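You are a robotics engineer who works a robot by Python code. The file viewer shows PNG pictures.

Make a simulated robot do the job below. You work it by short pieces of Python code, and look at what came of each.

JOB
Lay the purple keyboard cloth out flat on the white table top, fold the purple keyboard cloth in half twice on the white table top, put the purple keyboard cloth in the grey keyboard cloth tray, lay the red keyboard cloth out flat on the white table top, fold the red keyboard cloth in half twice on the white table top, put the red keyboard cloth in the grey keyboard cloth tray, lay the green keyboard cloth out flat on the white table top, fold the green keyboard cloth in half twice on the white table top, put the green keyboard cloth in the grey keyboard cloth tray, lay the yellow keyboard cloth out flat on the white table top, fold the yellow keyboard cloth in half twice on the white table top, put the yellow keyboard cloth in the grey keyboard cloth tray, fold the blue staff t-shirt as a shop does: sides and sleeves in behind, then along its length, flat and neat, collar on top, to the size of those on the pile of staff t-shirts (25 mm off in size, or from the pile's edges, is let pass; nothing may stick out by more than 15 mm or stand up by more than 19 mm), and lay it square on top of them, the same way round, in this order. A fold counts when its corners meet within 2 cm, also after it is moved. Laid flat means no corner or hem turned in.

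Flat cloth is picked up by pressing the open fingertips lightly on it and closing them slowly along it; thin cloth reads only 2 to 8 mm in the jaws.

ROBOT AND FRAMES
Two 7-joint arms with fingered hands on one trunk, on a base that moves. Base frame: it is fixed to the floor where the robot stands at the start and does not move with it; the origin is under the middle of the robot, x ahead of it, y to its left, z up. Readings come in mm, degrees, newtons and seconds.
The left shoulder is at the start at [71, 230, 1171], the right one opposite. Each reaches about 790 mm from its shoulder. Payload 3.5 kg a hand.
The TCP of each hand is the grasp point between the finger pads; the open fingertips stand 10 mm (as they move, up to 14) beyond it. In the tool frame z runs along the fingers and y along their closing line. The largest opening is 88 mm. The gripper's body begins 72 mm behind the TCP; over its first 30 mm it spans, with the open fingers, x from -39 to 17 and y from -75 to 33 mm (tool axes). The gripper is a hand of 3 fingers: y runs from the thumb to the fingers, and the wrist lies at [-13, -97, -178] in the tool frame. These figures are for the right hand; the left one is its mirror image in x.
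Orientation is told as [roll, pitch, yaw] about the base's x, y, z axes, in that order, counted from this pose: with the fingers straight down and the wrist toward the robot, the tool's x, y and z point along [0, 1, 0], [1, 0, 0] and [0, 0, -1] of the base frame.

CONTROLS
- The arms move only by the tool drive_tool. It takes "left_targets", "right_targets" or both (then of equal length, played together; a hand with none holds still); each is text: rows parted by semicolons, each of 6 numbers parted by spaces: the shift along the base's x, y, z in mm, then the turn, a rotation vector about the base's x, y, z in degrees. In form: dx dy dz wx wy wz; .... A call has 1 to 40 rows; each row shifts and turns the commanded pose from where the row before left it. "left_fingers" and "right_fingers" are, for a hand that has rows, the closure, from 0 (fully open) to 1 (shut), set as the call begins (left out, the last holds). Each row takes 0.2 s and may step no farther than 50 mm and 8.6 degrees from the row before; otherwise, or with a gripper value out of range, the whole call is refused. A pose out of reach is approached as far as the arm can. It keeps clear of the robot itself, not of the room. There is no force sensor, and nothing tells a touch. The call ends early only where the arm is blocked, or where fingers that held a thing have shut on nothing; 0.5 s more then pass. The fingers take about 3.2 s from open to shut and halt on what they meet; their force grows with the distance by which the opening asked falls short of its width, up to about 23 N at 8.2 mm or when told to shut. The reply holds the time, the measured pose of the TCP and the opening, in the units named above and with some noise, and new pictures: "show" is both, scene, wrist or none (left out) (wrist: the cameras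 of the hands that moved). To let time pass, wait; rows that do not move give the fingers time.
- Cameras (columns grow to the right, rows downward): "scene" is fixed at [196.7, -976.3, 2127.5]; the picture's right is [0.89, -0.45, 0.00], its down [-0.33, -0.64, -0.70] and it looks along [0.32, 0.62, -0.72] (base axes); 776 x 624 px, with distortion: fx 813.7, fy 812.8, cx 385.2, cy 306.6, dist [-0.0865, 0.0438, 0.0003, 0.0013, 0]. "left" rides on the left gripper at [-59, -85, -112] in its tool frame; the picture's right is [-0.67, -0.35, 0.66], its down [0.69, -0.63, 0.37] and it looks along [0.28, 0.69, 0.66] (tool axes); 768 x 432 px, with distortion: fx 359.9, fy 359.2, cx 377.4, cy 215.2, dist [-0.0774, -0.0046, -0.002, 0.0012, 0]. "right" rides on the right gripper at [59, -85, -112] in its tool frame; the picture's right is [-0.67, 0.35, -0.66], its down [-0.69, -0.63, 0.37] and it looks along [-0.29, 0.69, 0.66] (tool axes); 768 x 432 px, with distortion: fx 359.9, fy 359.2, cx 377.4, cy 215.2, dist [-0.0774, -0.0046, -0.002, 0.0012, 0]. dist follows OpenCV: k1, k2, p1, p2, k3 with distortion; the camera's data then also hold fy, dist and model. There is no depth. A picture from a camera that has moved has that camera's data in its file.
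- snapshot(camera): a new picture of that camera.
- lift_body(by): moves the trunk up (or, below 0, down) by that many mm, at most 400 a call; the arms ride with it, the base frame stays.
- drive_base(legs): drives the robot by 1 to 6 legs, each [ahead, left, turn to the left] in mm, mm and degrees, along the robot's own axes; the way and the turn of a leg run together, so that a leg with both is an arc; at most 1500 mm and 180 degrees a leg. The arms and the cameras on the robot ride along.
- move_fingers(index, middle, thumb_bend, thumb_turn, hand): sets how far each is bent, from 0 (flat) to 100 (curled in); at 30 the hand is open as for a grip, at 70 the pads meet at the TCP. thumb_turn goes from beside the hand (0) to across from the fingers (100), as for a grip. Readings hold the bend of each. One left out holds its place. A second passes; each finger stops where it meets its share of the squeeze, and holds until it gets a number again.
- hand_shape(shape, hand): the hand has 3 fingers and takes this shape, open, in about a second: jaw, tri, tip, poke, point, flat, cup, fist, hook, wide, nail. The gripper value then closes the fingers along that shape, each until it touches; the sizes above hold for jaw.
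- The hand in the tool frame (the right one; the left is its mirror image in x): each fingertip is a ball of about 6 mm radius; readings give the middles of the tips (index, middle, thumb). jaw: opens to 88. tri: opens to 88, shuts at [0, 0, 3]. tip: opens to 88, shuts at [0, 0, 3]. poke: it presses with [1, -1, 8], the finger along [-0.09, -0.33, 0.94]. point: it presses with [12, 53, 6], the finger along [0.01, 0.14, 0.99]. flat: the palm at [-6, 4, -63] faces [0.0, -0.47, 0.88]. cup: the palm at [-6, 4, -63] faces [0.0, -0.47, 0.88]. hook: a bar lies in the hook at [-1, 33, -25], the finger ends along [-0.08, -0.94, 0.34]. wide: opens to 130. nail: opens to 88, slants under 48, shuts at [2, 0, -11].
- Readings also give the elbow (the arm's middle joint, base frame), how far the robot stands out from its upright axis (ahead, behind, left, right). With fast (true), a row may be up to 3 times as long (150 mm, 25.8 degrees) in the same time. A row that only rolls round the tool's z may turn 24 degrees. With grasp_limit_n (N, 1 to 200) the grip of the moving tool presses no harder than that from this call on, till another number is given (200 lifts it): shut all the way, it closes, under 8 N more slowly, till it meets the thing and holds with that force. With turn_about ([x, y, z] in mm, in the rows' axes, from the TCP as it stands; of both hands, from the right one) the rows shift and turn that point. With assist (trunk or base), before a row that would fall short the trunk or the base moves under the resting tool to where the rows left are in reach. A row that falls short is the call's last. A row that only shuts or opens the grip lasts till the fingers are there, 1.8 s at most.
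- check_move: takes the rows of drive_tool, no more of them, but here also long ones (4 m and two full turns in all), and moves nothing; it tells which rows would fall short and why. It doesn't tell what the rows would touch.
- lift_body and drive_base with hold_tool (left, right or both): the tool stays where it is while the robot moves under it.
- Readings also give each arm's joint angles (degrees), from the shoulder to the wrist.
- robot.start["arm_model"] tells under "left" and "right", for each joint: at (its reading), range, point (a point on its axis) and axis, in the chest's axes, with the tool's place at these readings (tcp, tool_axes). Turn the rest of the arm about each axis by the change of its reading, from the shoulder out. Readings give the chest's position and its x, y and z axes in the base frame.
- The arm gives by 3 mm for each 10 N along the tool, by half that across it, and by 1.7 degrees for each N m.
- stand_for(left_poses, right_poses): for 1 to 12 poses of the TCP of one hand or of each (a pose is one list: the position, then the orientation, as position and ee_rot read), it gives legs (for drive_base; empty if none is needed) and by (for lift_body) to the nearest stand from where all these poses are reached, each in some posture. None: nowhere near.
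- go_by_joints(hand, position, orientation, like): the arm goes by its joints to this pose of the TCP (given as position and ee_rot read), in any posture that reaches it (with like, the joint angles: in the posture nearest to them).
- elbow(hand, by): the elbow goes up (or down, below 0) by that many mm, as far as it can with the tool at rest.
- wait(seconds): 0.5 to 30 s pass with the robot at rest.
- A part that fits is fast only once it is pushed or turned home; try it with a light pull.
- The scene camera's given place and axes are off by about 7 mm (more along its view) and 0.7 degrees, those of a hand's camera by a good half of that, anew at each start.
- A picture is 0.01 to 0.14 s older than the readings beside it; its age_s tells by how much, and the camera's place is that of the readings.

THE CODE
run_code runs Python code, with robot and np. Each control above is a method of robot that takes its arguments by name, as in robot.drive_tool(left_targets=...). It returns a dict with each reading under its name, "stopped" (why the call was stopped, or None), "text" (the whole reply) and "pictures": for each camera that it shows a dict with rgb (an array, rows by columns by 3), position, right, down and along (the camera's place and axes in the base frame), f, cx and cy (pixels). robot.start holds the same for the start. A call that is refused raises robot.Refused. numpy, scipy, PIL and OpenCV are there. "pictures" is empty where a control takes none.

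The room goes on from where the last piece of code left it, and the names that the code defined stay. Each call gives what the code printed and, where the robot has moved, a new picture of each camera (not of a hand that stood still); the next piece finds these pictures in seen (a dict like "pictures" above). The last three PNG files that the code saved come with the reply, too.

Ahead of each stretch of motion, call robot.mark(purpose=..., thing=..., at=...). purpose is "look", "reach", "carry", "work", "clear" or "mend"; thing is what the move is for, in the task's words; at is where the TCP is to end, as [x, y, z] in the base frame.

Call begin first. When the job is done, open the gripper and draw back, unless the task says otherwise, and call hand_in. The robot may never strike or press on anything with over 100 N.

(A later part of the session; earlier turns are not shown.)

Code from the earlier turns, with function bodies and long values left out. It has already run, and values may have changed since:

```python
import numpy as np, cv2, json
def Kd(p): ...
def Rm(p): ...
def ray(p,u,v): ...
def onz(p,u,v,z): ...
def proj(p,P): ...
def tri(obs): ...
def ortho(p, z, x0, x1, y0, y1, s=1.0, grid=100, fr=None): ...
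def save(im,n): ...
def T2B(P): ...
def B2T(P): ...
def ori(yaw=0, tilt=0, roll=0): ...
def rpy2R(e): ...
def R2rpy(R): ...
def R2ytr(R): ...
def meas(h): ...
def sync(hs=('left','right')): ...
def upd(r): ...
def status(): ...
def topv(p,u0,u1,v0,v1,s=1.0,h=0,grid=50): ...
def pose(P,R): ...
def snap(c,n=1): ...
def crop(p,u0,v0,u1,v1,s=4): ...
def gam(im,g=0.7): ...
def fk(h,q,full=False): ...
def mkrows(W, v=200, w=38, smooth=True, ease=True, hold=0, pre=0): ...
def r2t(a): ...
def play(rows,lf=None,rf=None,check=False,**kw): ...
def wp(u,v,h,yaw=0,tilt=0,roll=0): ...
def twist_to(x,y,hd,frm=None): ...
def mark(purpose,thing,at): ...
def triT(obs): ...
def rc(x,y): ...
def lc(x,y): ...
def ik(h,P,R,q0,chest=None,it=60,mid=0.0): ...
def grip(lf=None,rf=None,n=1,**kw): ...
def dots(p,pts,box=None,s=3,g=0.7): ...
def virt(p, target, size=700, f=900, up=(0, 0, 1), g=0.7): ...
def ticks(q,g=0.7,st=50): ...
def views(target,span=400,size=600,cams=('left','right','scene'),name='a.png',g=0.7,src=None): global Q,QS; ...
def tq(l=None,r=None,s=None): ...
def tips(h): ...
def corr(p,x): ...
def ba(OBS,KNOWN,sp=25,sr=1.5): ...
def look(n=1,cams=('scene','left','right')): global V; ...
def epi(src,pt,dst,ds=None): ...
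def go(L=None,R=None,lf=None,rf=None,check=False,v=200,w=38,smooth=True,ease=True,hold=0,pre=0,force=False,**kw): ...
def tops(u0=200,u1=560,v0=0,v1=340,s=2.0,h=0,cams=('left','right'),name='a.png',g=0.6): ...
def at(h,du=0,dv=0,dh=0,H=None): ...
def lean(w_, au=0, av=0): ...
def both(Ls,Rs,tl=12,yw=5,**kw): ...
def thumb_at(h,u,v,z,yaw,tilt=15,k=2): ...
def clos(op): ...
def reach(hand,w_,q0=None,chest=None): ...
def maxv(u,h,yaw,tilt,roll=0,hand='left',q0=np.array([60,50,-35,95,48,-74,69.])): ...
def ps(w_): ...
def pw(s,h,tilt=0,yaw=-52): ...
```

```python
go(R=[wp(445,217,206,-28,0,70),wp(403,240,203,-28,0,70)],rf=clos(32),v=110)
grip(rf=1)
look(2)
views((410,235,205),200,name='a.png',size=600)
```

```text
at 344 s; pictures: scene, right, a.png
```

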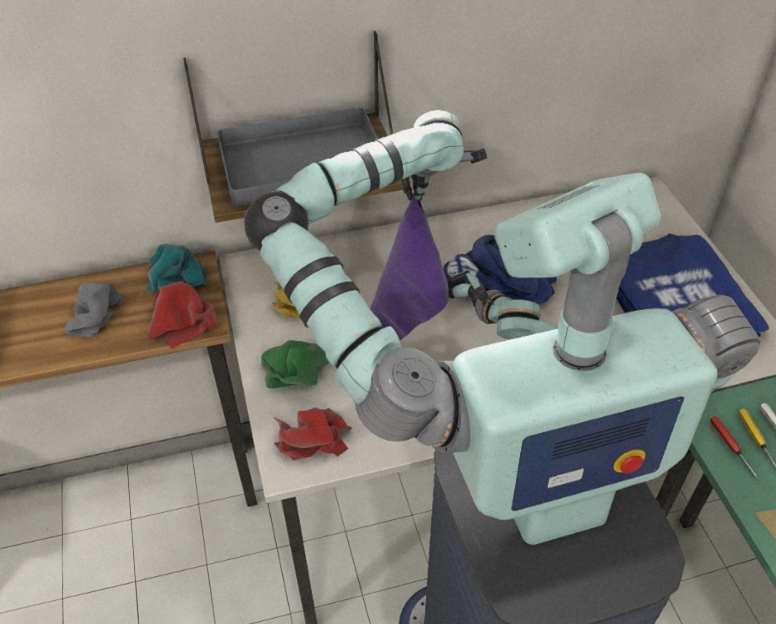

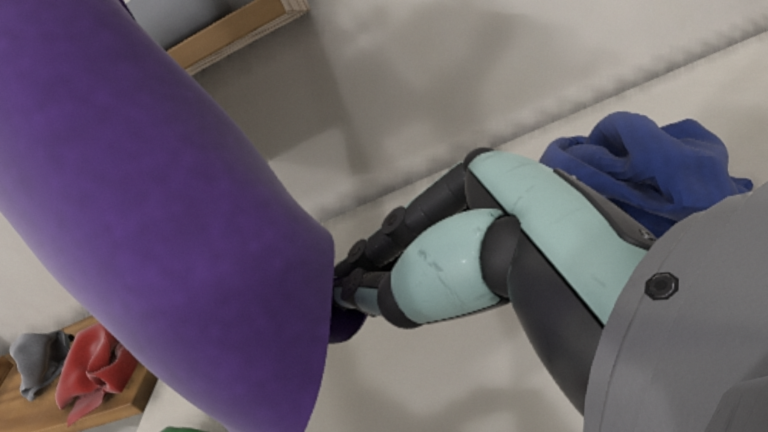

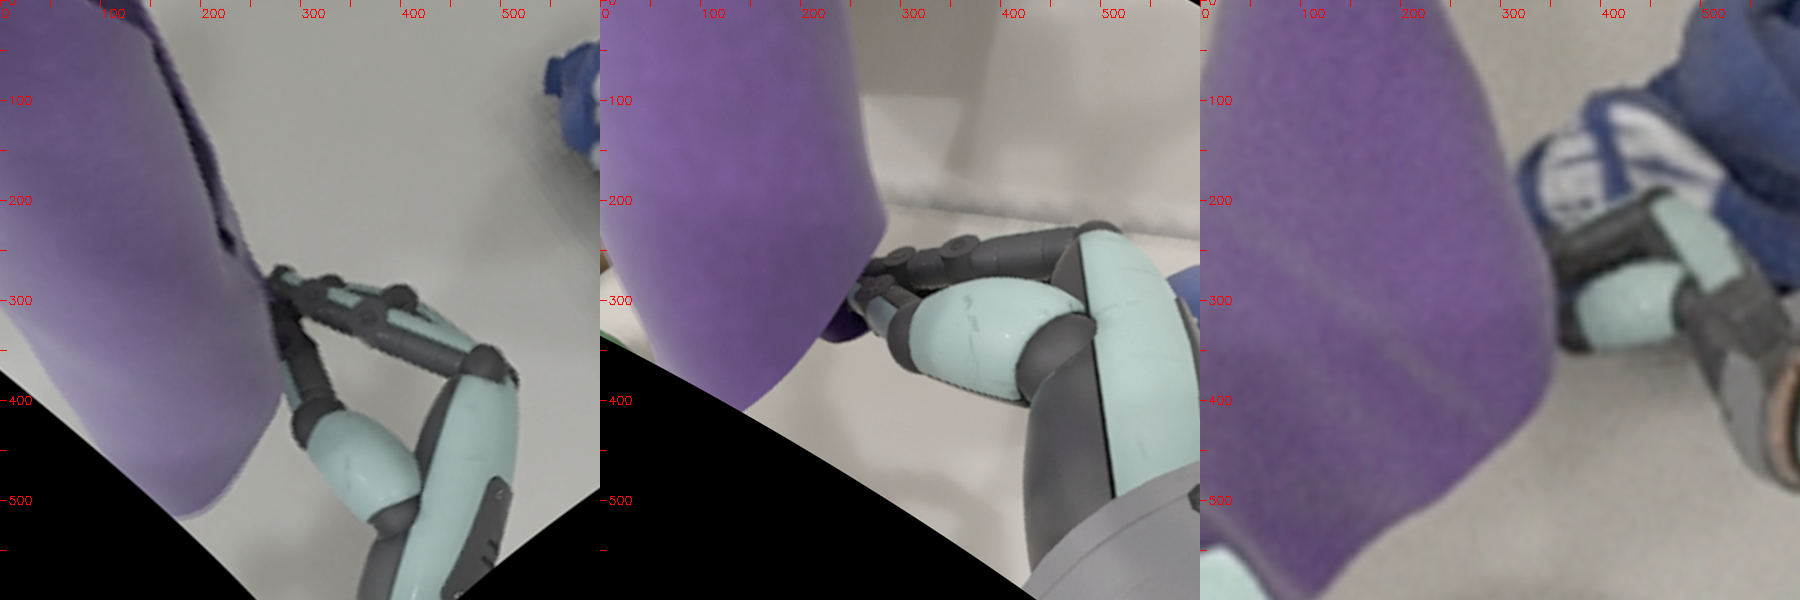

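```python
def span_path(c0,c1,a0,a1,s0,s1,oL0,oL1,oR0,oR1,n=4):
    Lw=[];Rw=[]
    for k in range(1,n+1):
        t=k/n
        c=np.array(c0)*(1-t)+np.array(c1)*t; a=np.radians(a0*(1-t)+a1*t); s=s0*(1-t)+s1*t
        e=np.array([np.cos(a),0,-np.sin(a)])*s/2
        Lw.append(wp(*(c-e),*(np.array(oL0)*(1-t)+np.array(oL1)*t)))
        Rw.append(wp(*(c+e),*(np.array(oR0)*(1-t)+np.array(oR1)*t)))
    return Lw,Rw
mark('work','purple keyboard cloth',(248,330,300))
Lw,Rw=span_path((381.5,243,324),(371,325,300),80,0,244,244,(10,0,0),(0,10,-15),(-28,0,70),(0,10,25))
go(L=Lw,R=Rw,v=170,w=45,hold=2)
look(3)
views((371,325,170),450,name='a.png',size=600)
status()
```

```text
left T [248.2 326.  300.7] ytr [ -0.3  10.  -15. ] open 0.0 err [-0.8  1.   0.7] elbow [-19.6   1.  457. ] q [ 68.  64. -62. 103.  68. -61.  85.]
right T [494.  324.2 300.1] ytr [ 0.2 10.3 24.6] open 0.0 err [ 1.  -0.8  0.1] elbow [805.4  37.5 358. ] q [ 56.  40. -42. 102.  59. -77.  90.]
t 346.4 base [ 433.5 -249. ] 0.7 chest [ 433.5 -262.8  468.2] bow 2.9 [-323.0, 132.0] stopped None
at 348 s; pictures: scene, right, left, a.png
```

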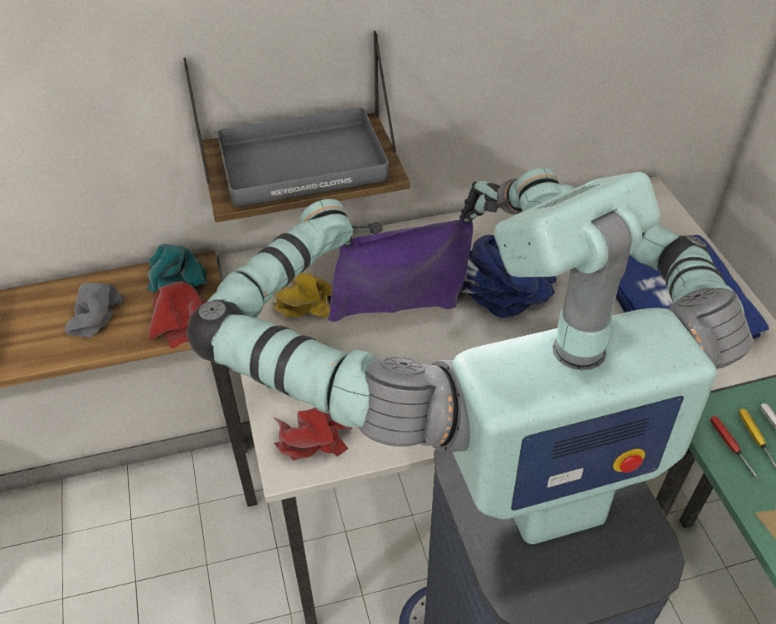

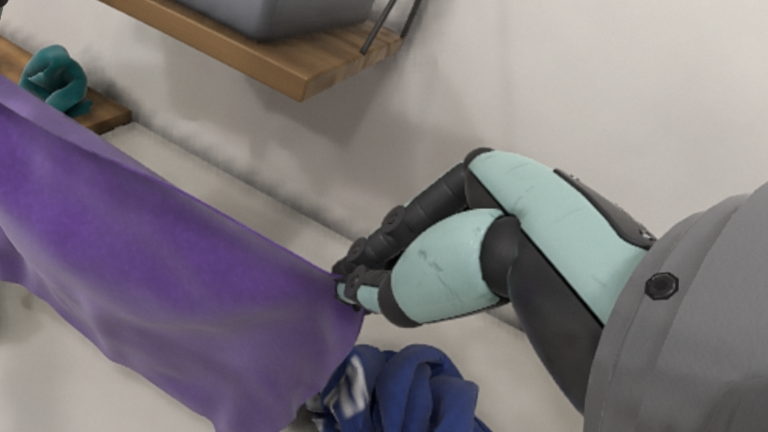

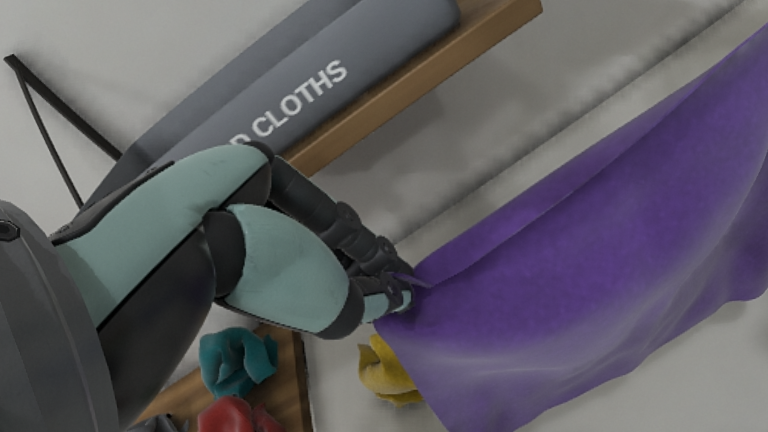

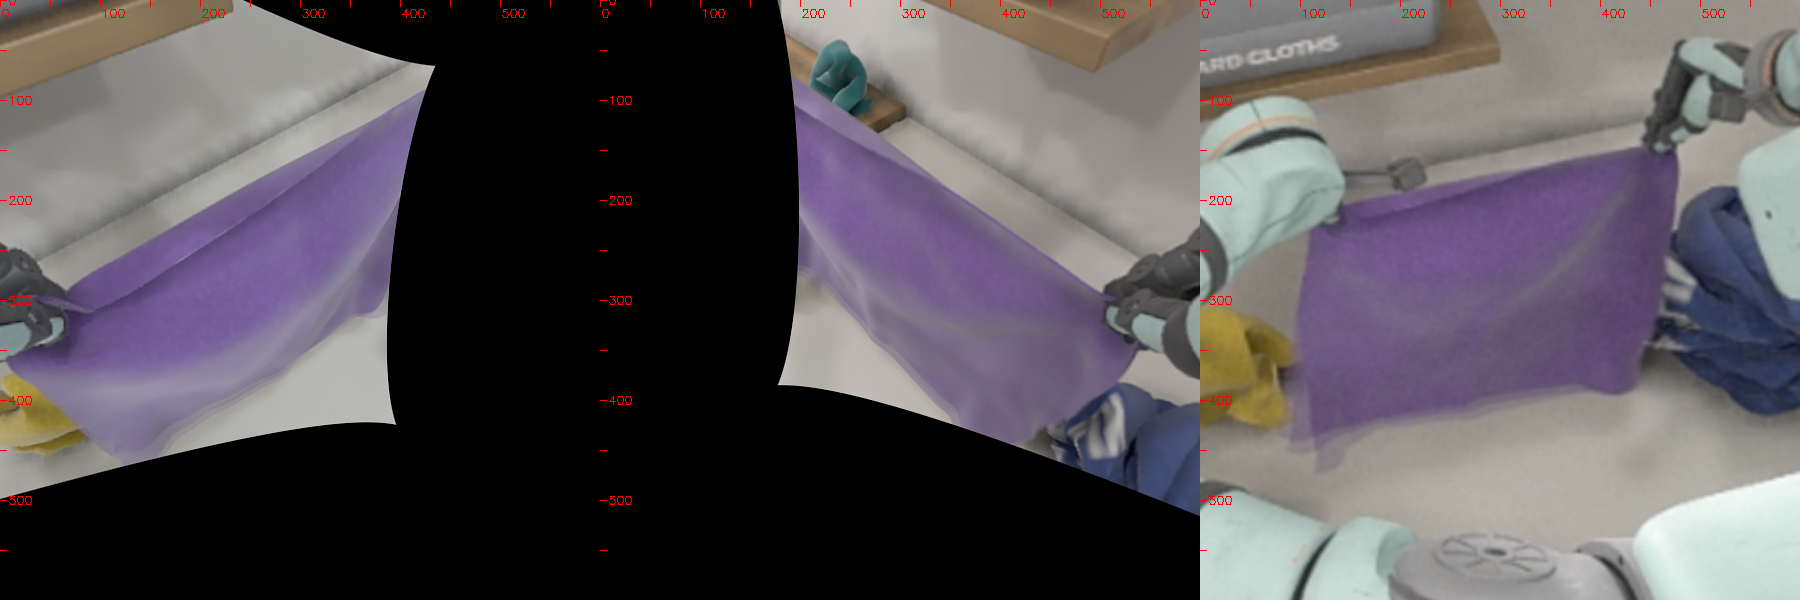

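```python
mark('work','purple keyboard cloth',(250,58,18))
prof=[(342,268),(325,240),(290,215),(210,148),(130,80),(80,36),(58,19)]
Lw=[];Rw=[]
for k,(v_,h_) in enumerate(prof):
    t=[0.1,0.2,0.35,0.6,0.85,1,1][k]
    Lw.append(wp(250,v_,h_,-65*t,10*(1-t)+8*t,-15*(1-t)))
    Rw.append(wp(492,v_,h_+1,45*t,10+12*t,25*(1-t)))
go(L=Lw,R=Rw,v=140,hold=1)
look(3)
tops(160,560,0,340,s=2,h=3,name='b.png')
views((371,100,10),400,name='a.png',size=600,cams=('left','right'))
status()
```

```text
left T [249.7  57.9  19.8] ytr [-65.2   8.   -0.1] open 0.0 err [-0.3 -0.1  0.8] elbow [-60.4 -97.4 359. ] q [ 35.  67. -82. 112.  53. -13.   2.]
right T [492.   56.8  19.9] ytr [45.1 22.  -0.2] open 0.0 err [-0.  -1.2 -0.1] elbow [ 854.5 -178.   228. ] q [  8.  42. -60. 114.  -6. -31.  53.]
t 351.5 base [ 433.5 -249. ] 0.7 chest [ 433.2 -265.7  468. ] bow 2.7 [-323.0, 132.0] stopped None
at 352 s; pictures: scene, right, left, b.png, a.png
```

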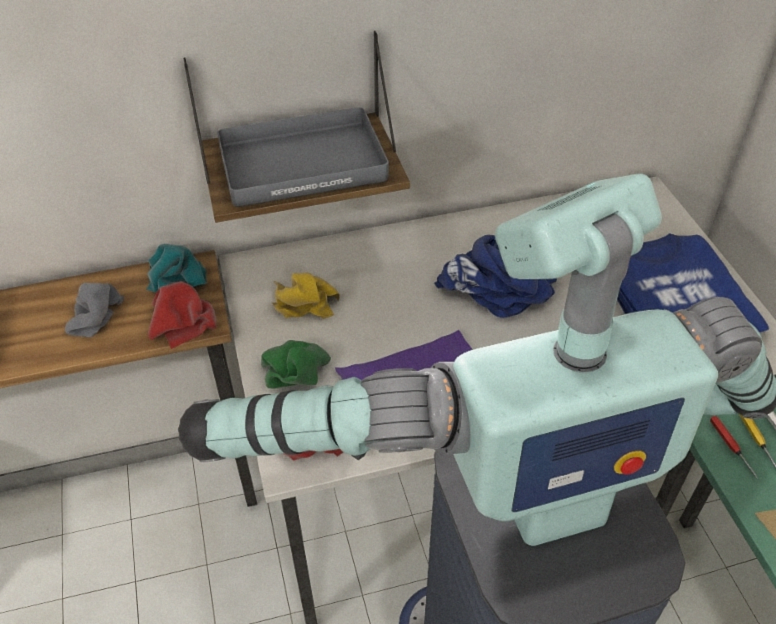

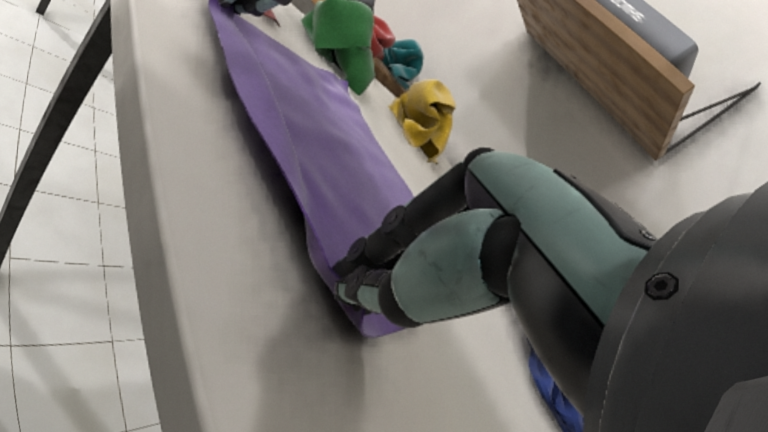

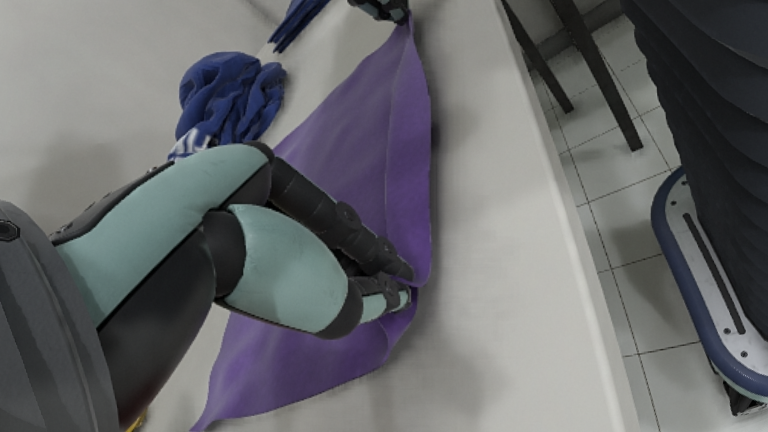

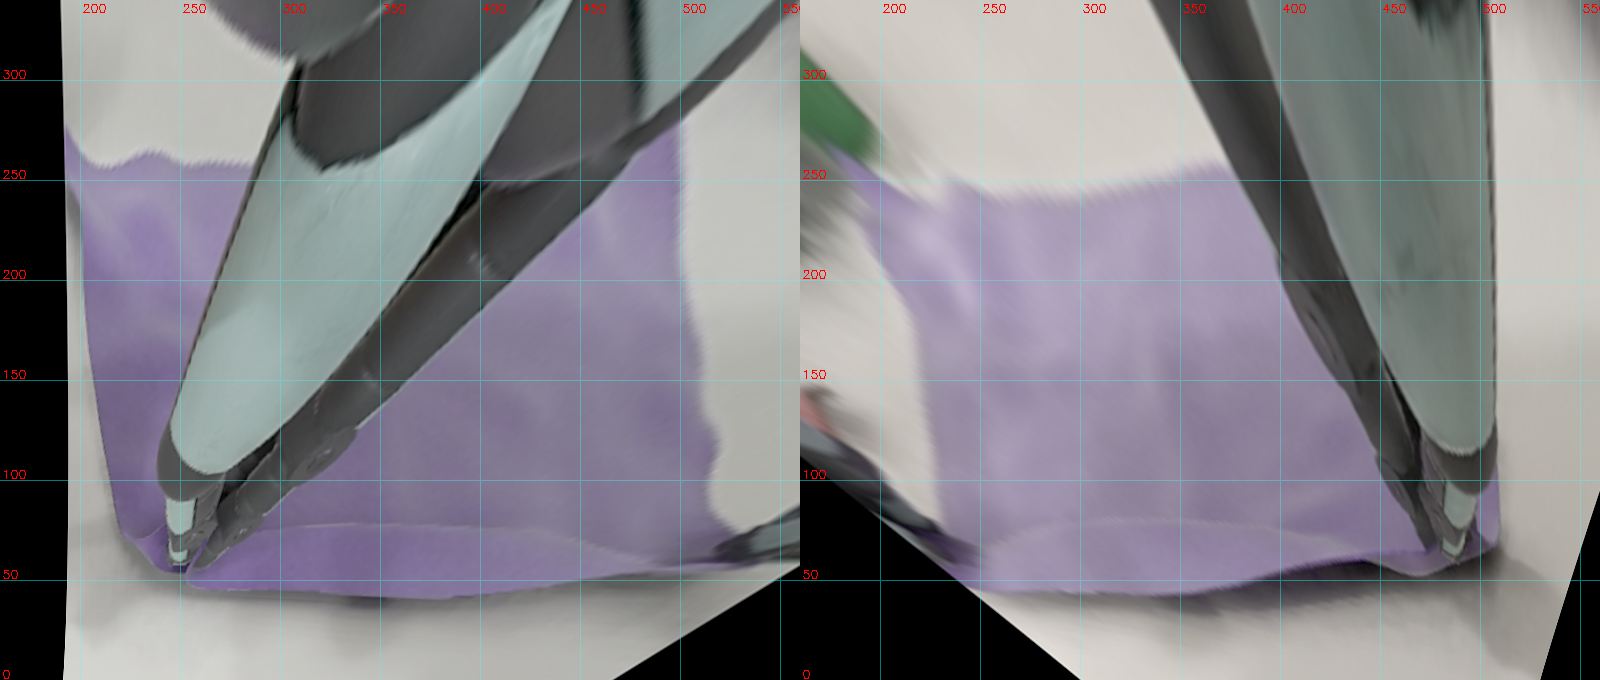

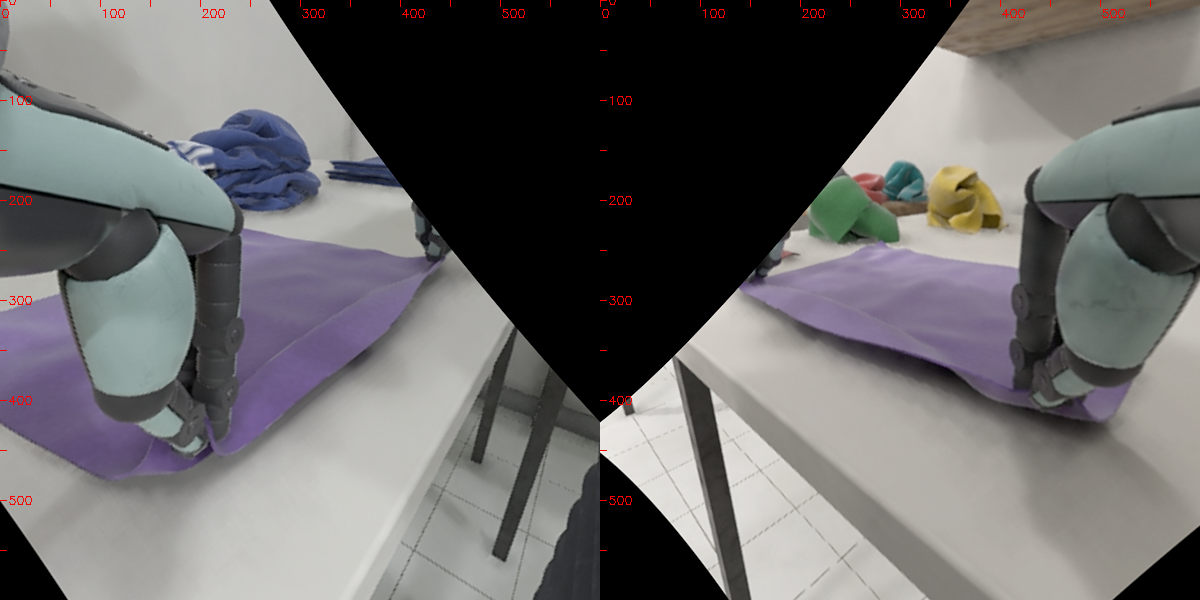

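```python
look(6)
views((280,60,10),130,name='a.png',size=900,cams=('left',),g=0.55)
views((450,60,10),150,name='b.png',size=900,cams=('right',),g=0.55)
```

```text
at 352 s; pictures: a.png, b.png
```

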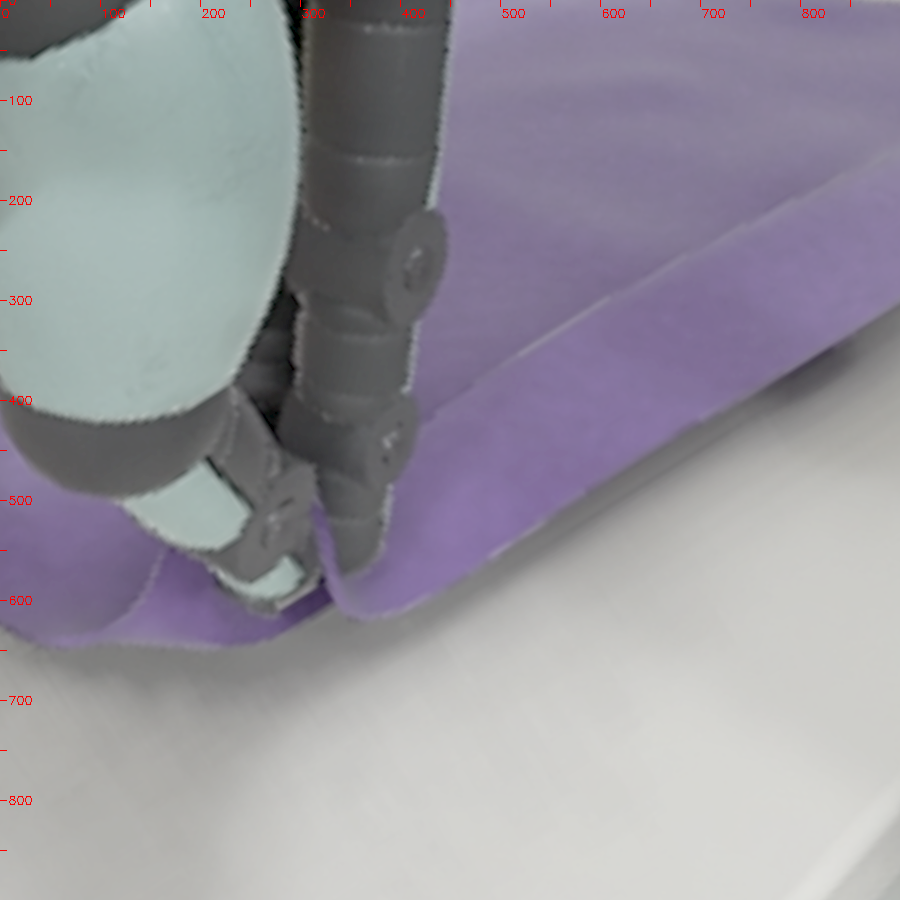

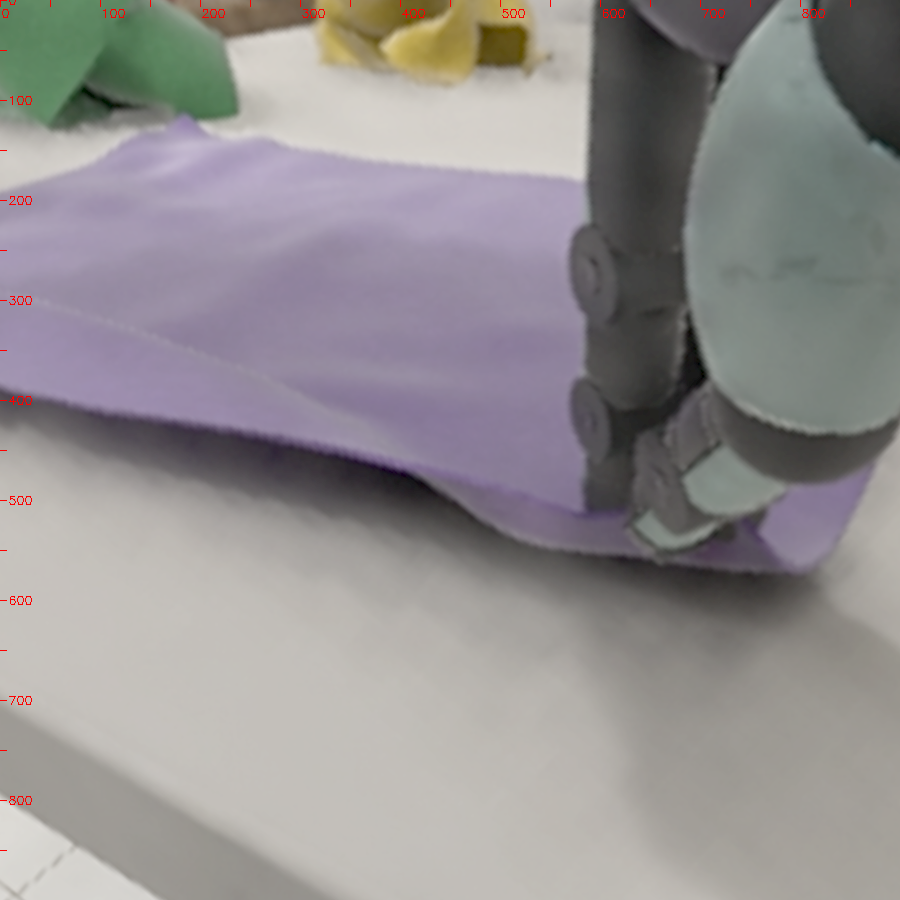

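```python
go(L=[wp(253,58,42,-78,5),wp(254,42,34,-82,5),wp(254,32,16,-82,3)],R=[wp(489,58,44,45,25),wp(488,44,36,50,25),wp(488,34,18,52,25)],v=90)
mark('clear','purple keyboard cloth',(215,150,130))
grip(lf=clos(34),rf=clos(30))
go(L=[wp(248,36,55,-78,3),wp(215,130,130,-50)],R=[wp(500,34,55,52,18),wp(530,130,130,50,0)],v=170)
look(3)
tops(160,560,-20,340,s=2,h=2,name='b.png')
views((360,150,5),400,name='a.png',size=700,cams=('left','right'))
status()
```

```text
left T [214.9 131.3 130. ] ytr [-50.2  -0.2  -0.2] open 33.5 err [-0.1  1.3  0. ] elbow [-71. -71. 448.] q [ 55.  77. -83. 121.  65. -32.  28.]
right T [531.1 129.6 130.4] ytr [50.2  0.3 -0.1] open 29.5 err [ 1.1 -0.4  0.4] elbow [881.3 -18.2 366. ] q [ 49.  57. -70. 123.  56. -57.  50.]
t 356.9 base [ 433.5 -249. ] 0.7 chest [ 433.4 -263.6  467.6] bow 2.8 [-323.0, 132.0] stopped None
at 357 s; pictures: scene, right, left, b.png, a.png
```

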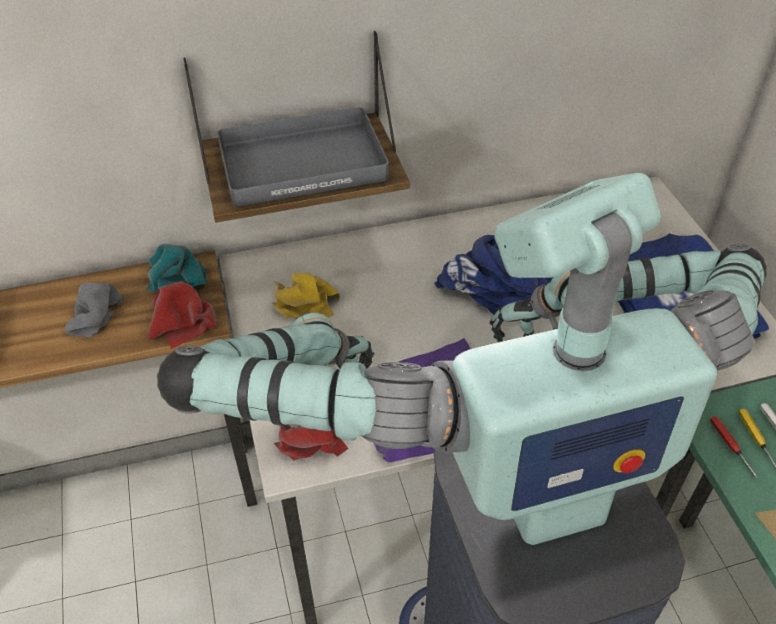

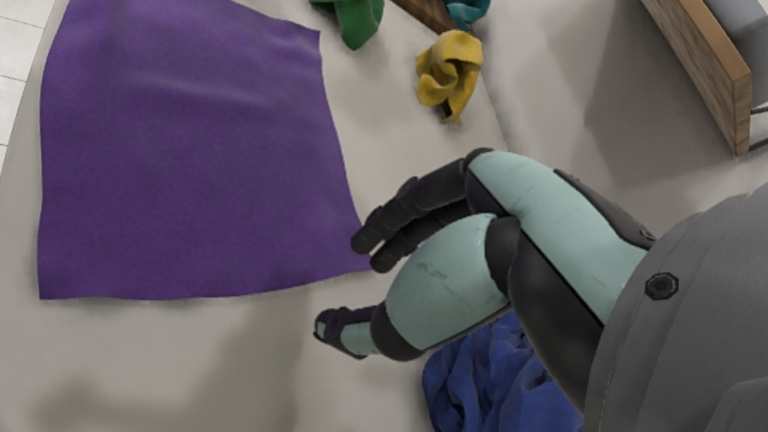

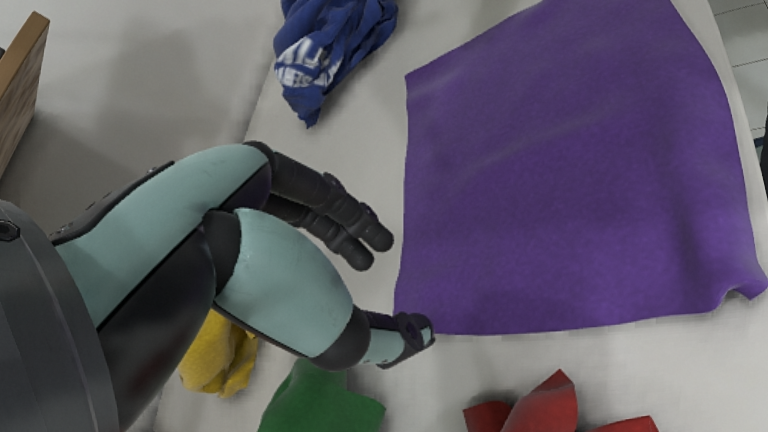

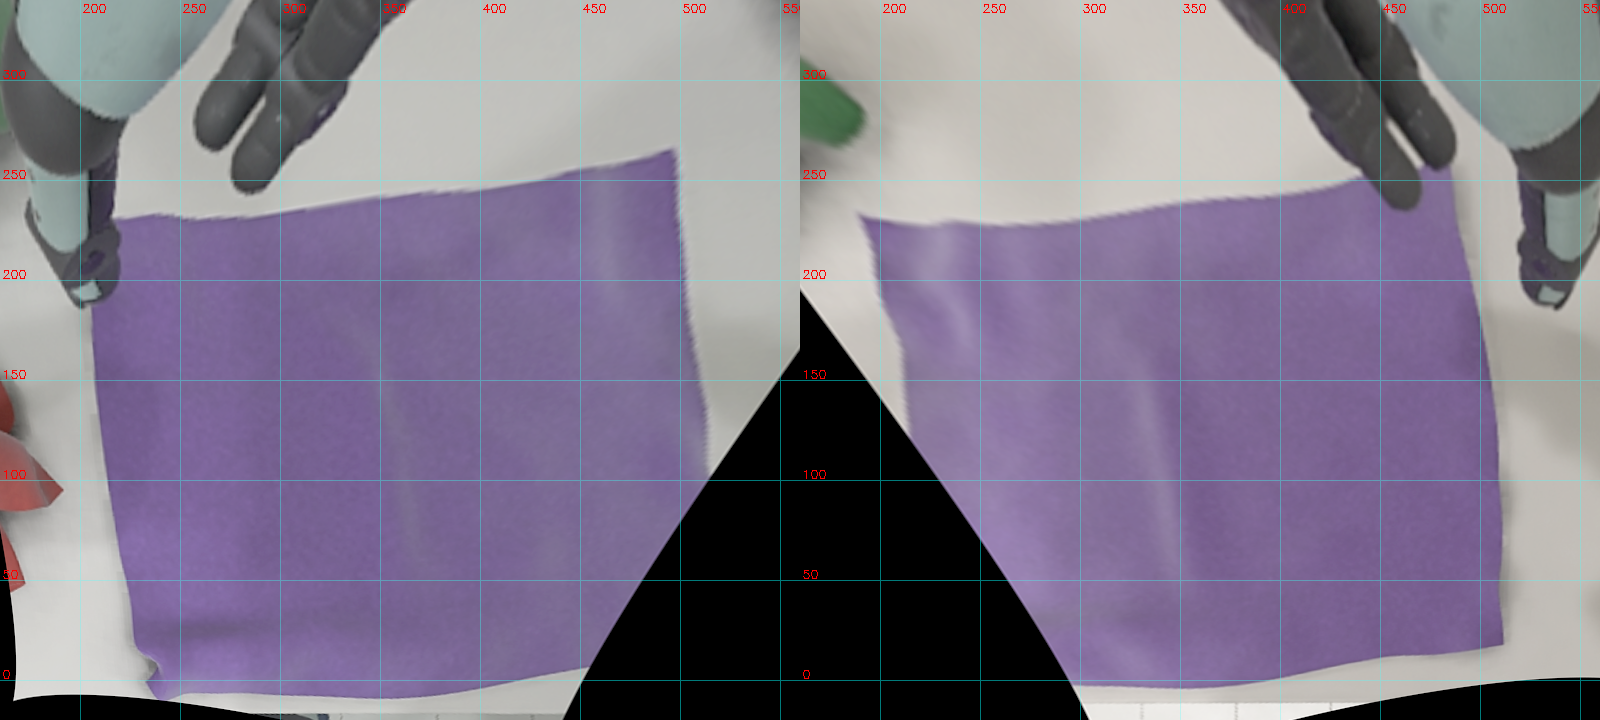

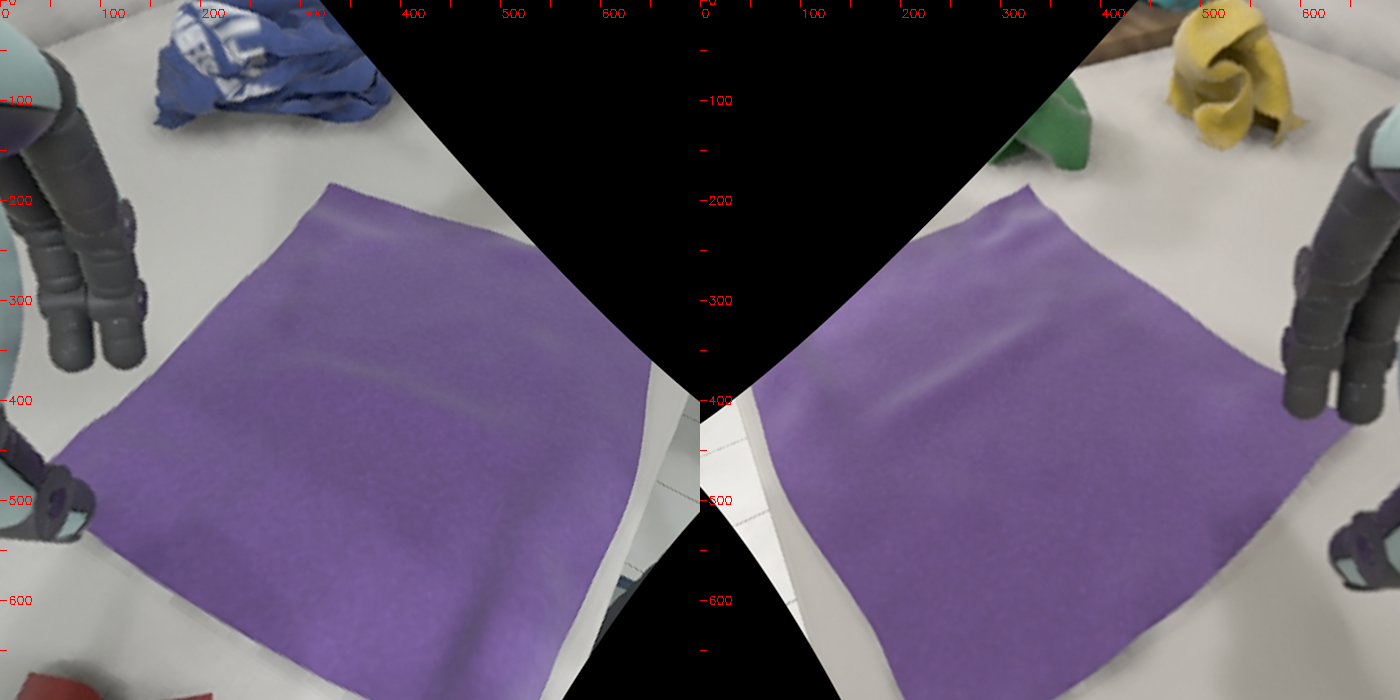

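```python
look(6)
views((235,5,5),110,name='a.png',size=700,cams=('left','scene'),g=0.55)
tops(180,540,-20,290,s=2.5,h=1.5,name='b.png',cams=('left','right'))
```

```text
at 357 s; pictures: a.png, b.png
```

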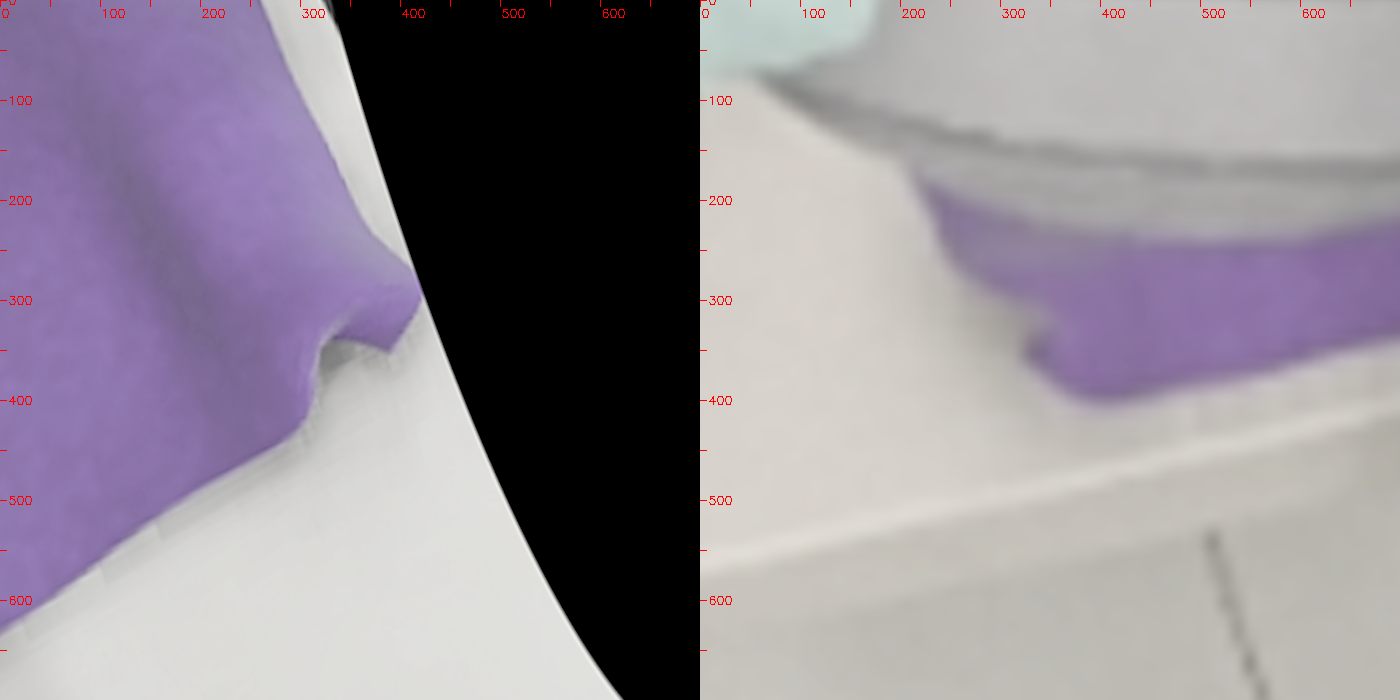

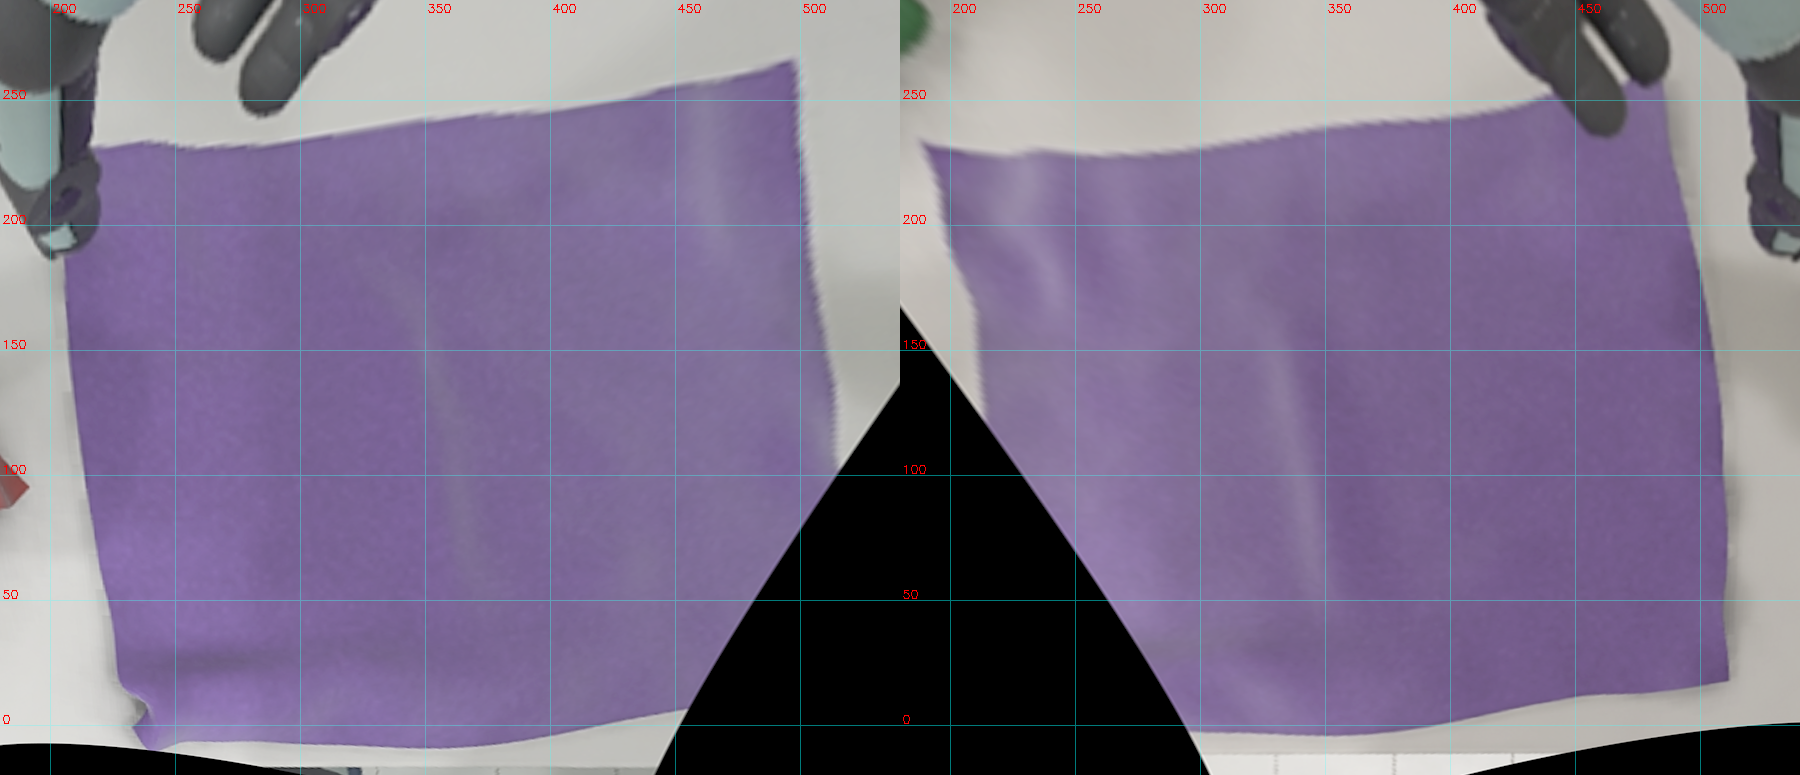

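```python
mark('reach','purple keyboard cloth',(238,114,9))
go(L=[wp(232,116,55,-8,1),wp(238,114,9.2,5.5,1.5)],R=[wp(490,136,55,16,1),wp(482,137,9.2,5.5,1.5)],lf=clos(38),rf=clos(38),v=130,w=50)
grip(lf=1,rf=1)
mark('work','purple keyboard cloth',(240,80,125))
go(L=[wp(238,110,60,4,0),wp(239,88,128,0,-3)],R=[wp(483,130,60,4,0),wp(485,90,128,0,-3)],v=120,hold=1)
look(3)
views((360,90,70),330,name='a.png',size=700,cams=('left','right'))
status()
```

```text
left T [238.8  89.  128.6] ytr [-0.1 -3.2 -0.1] open 0.0 err [-0.2  1.   0.6] elbow [ -40.5 -104.5  316. ] q [  27.   58.  -54.  136.   50. -100.  105.]
right T [485.8  89.5 128.5] ytr [ 0.  -2.8  0.1] open 0.0 err [ 0.8 -0.5  0.5] elbow [753.3 -84.8 207. ] q [  24.   22.  -53.  126.   47. -130.  110.]
t 363.4 base [ 433.5 -249. ] 0.7 chest [ 433.  -264.8  468. ] bow 2.8 [-323.0, 132.0] stopped None
at 365 s; pictures: scene, right, left, a.png
```

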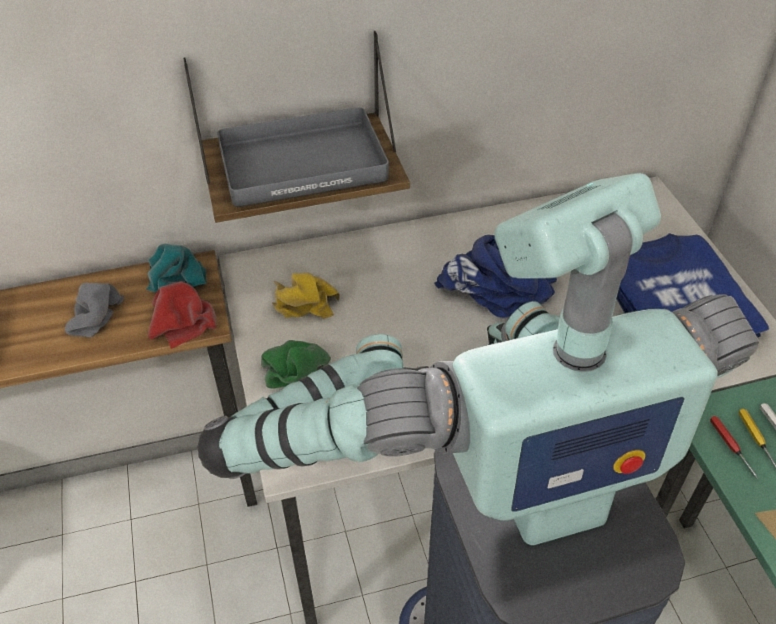

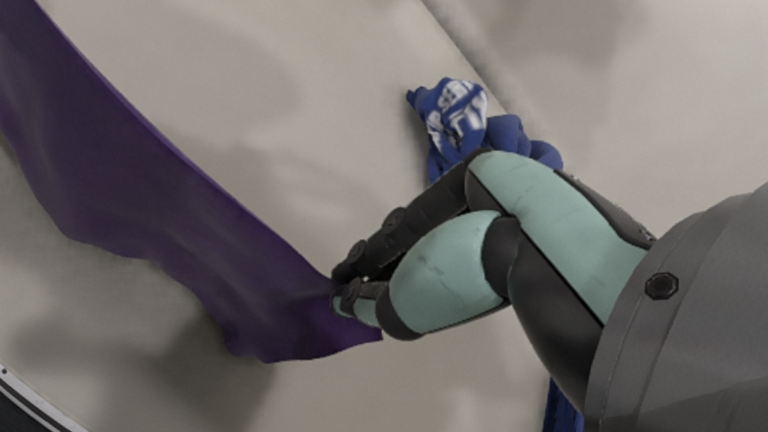

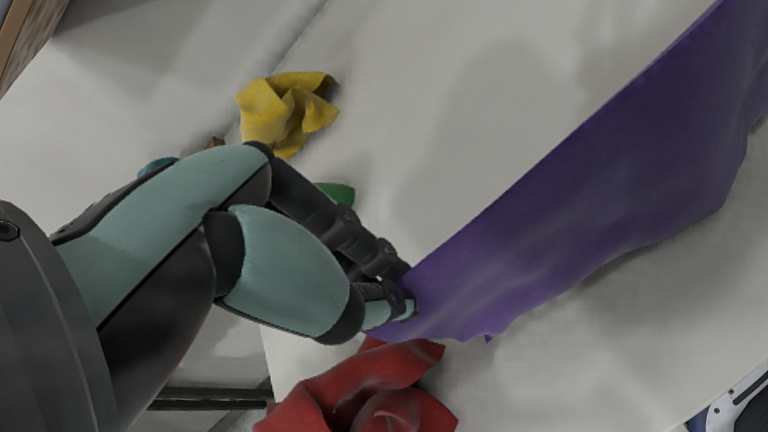

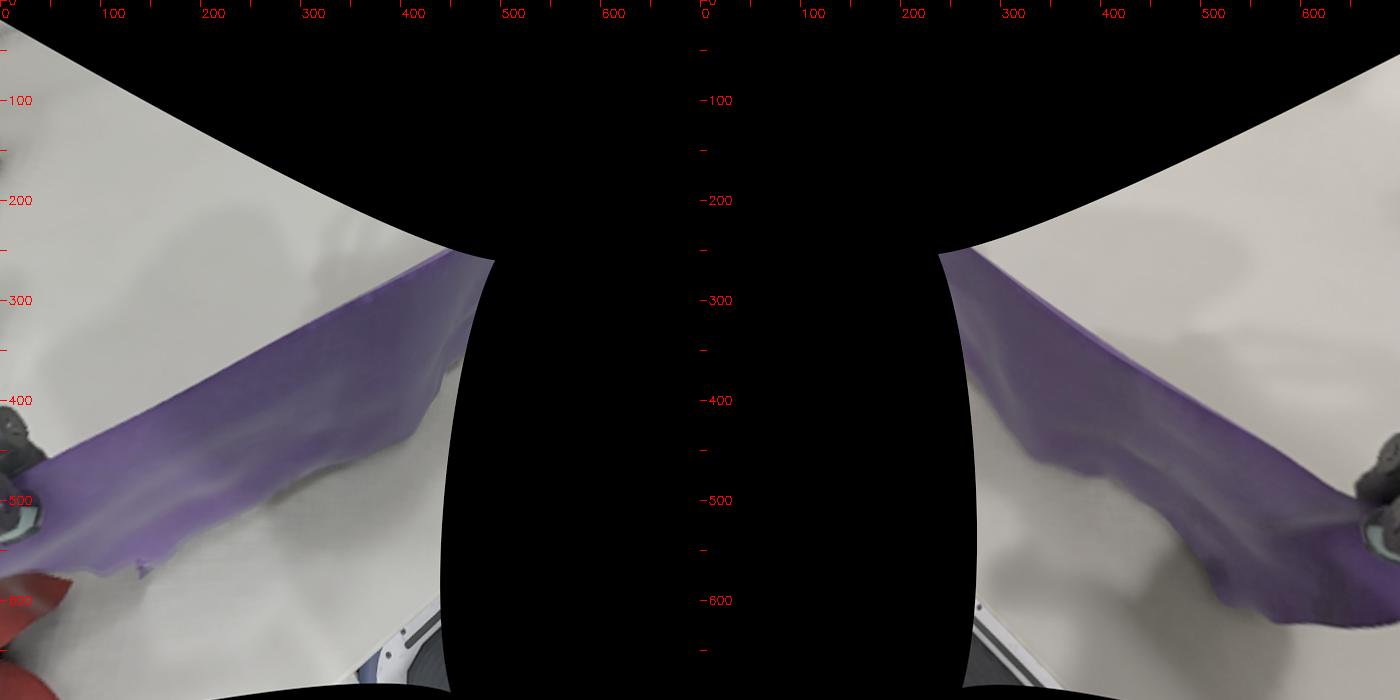

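```python
prof=[(88,146,-5),(104,130,-7),(132,110,-10),(175,72,-18),(212,40,-26),(232,24,-30)]
go(L=[wp(239,v_,h_,0,t_) for v_,h_,t_ in prof],R=[wp(485,v_,h_,0,t_) for v_,h_,t_ in prof],v=110,hold=1)
look(3)
tops(180,540,60,290,s=2.5,h=3,name='b.png',cams=('left','right'))
status()
```

```text
left T [239.8 233.4  24.1] ytr [ -0.5 -30.2  -0.6] open 0.0 err [0.8 1.4 0.1] elbow [ 72.5   4.9 304. ] q [ 48.  35. -56.  70.  79. -86.  64.]
right T [485.9 231.9  24. ] ytr [ -0.  -29.6  -0.1] open 0.0 err [ 0.9 -0.1  0. ] elbow [679.6  13.3 267. ] q [ 47.  12. -43.  62.  63. -98.  73.]
t 367.8 base [ 433.5 -249. ] 0.7 chest [ 433.2 -263.2  467.8] bow 2.9 [-323.0, 132.0] stopped None
at 368 s; pictures: scene, right, left, b.png
```

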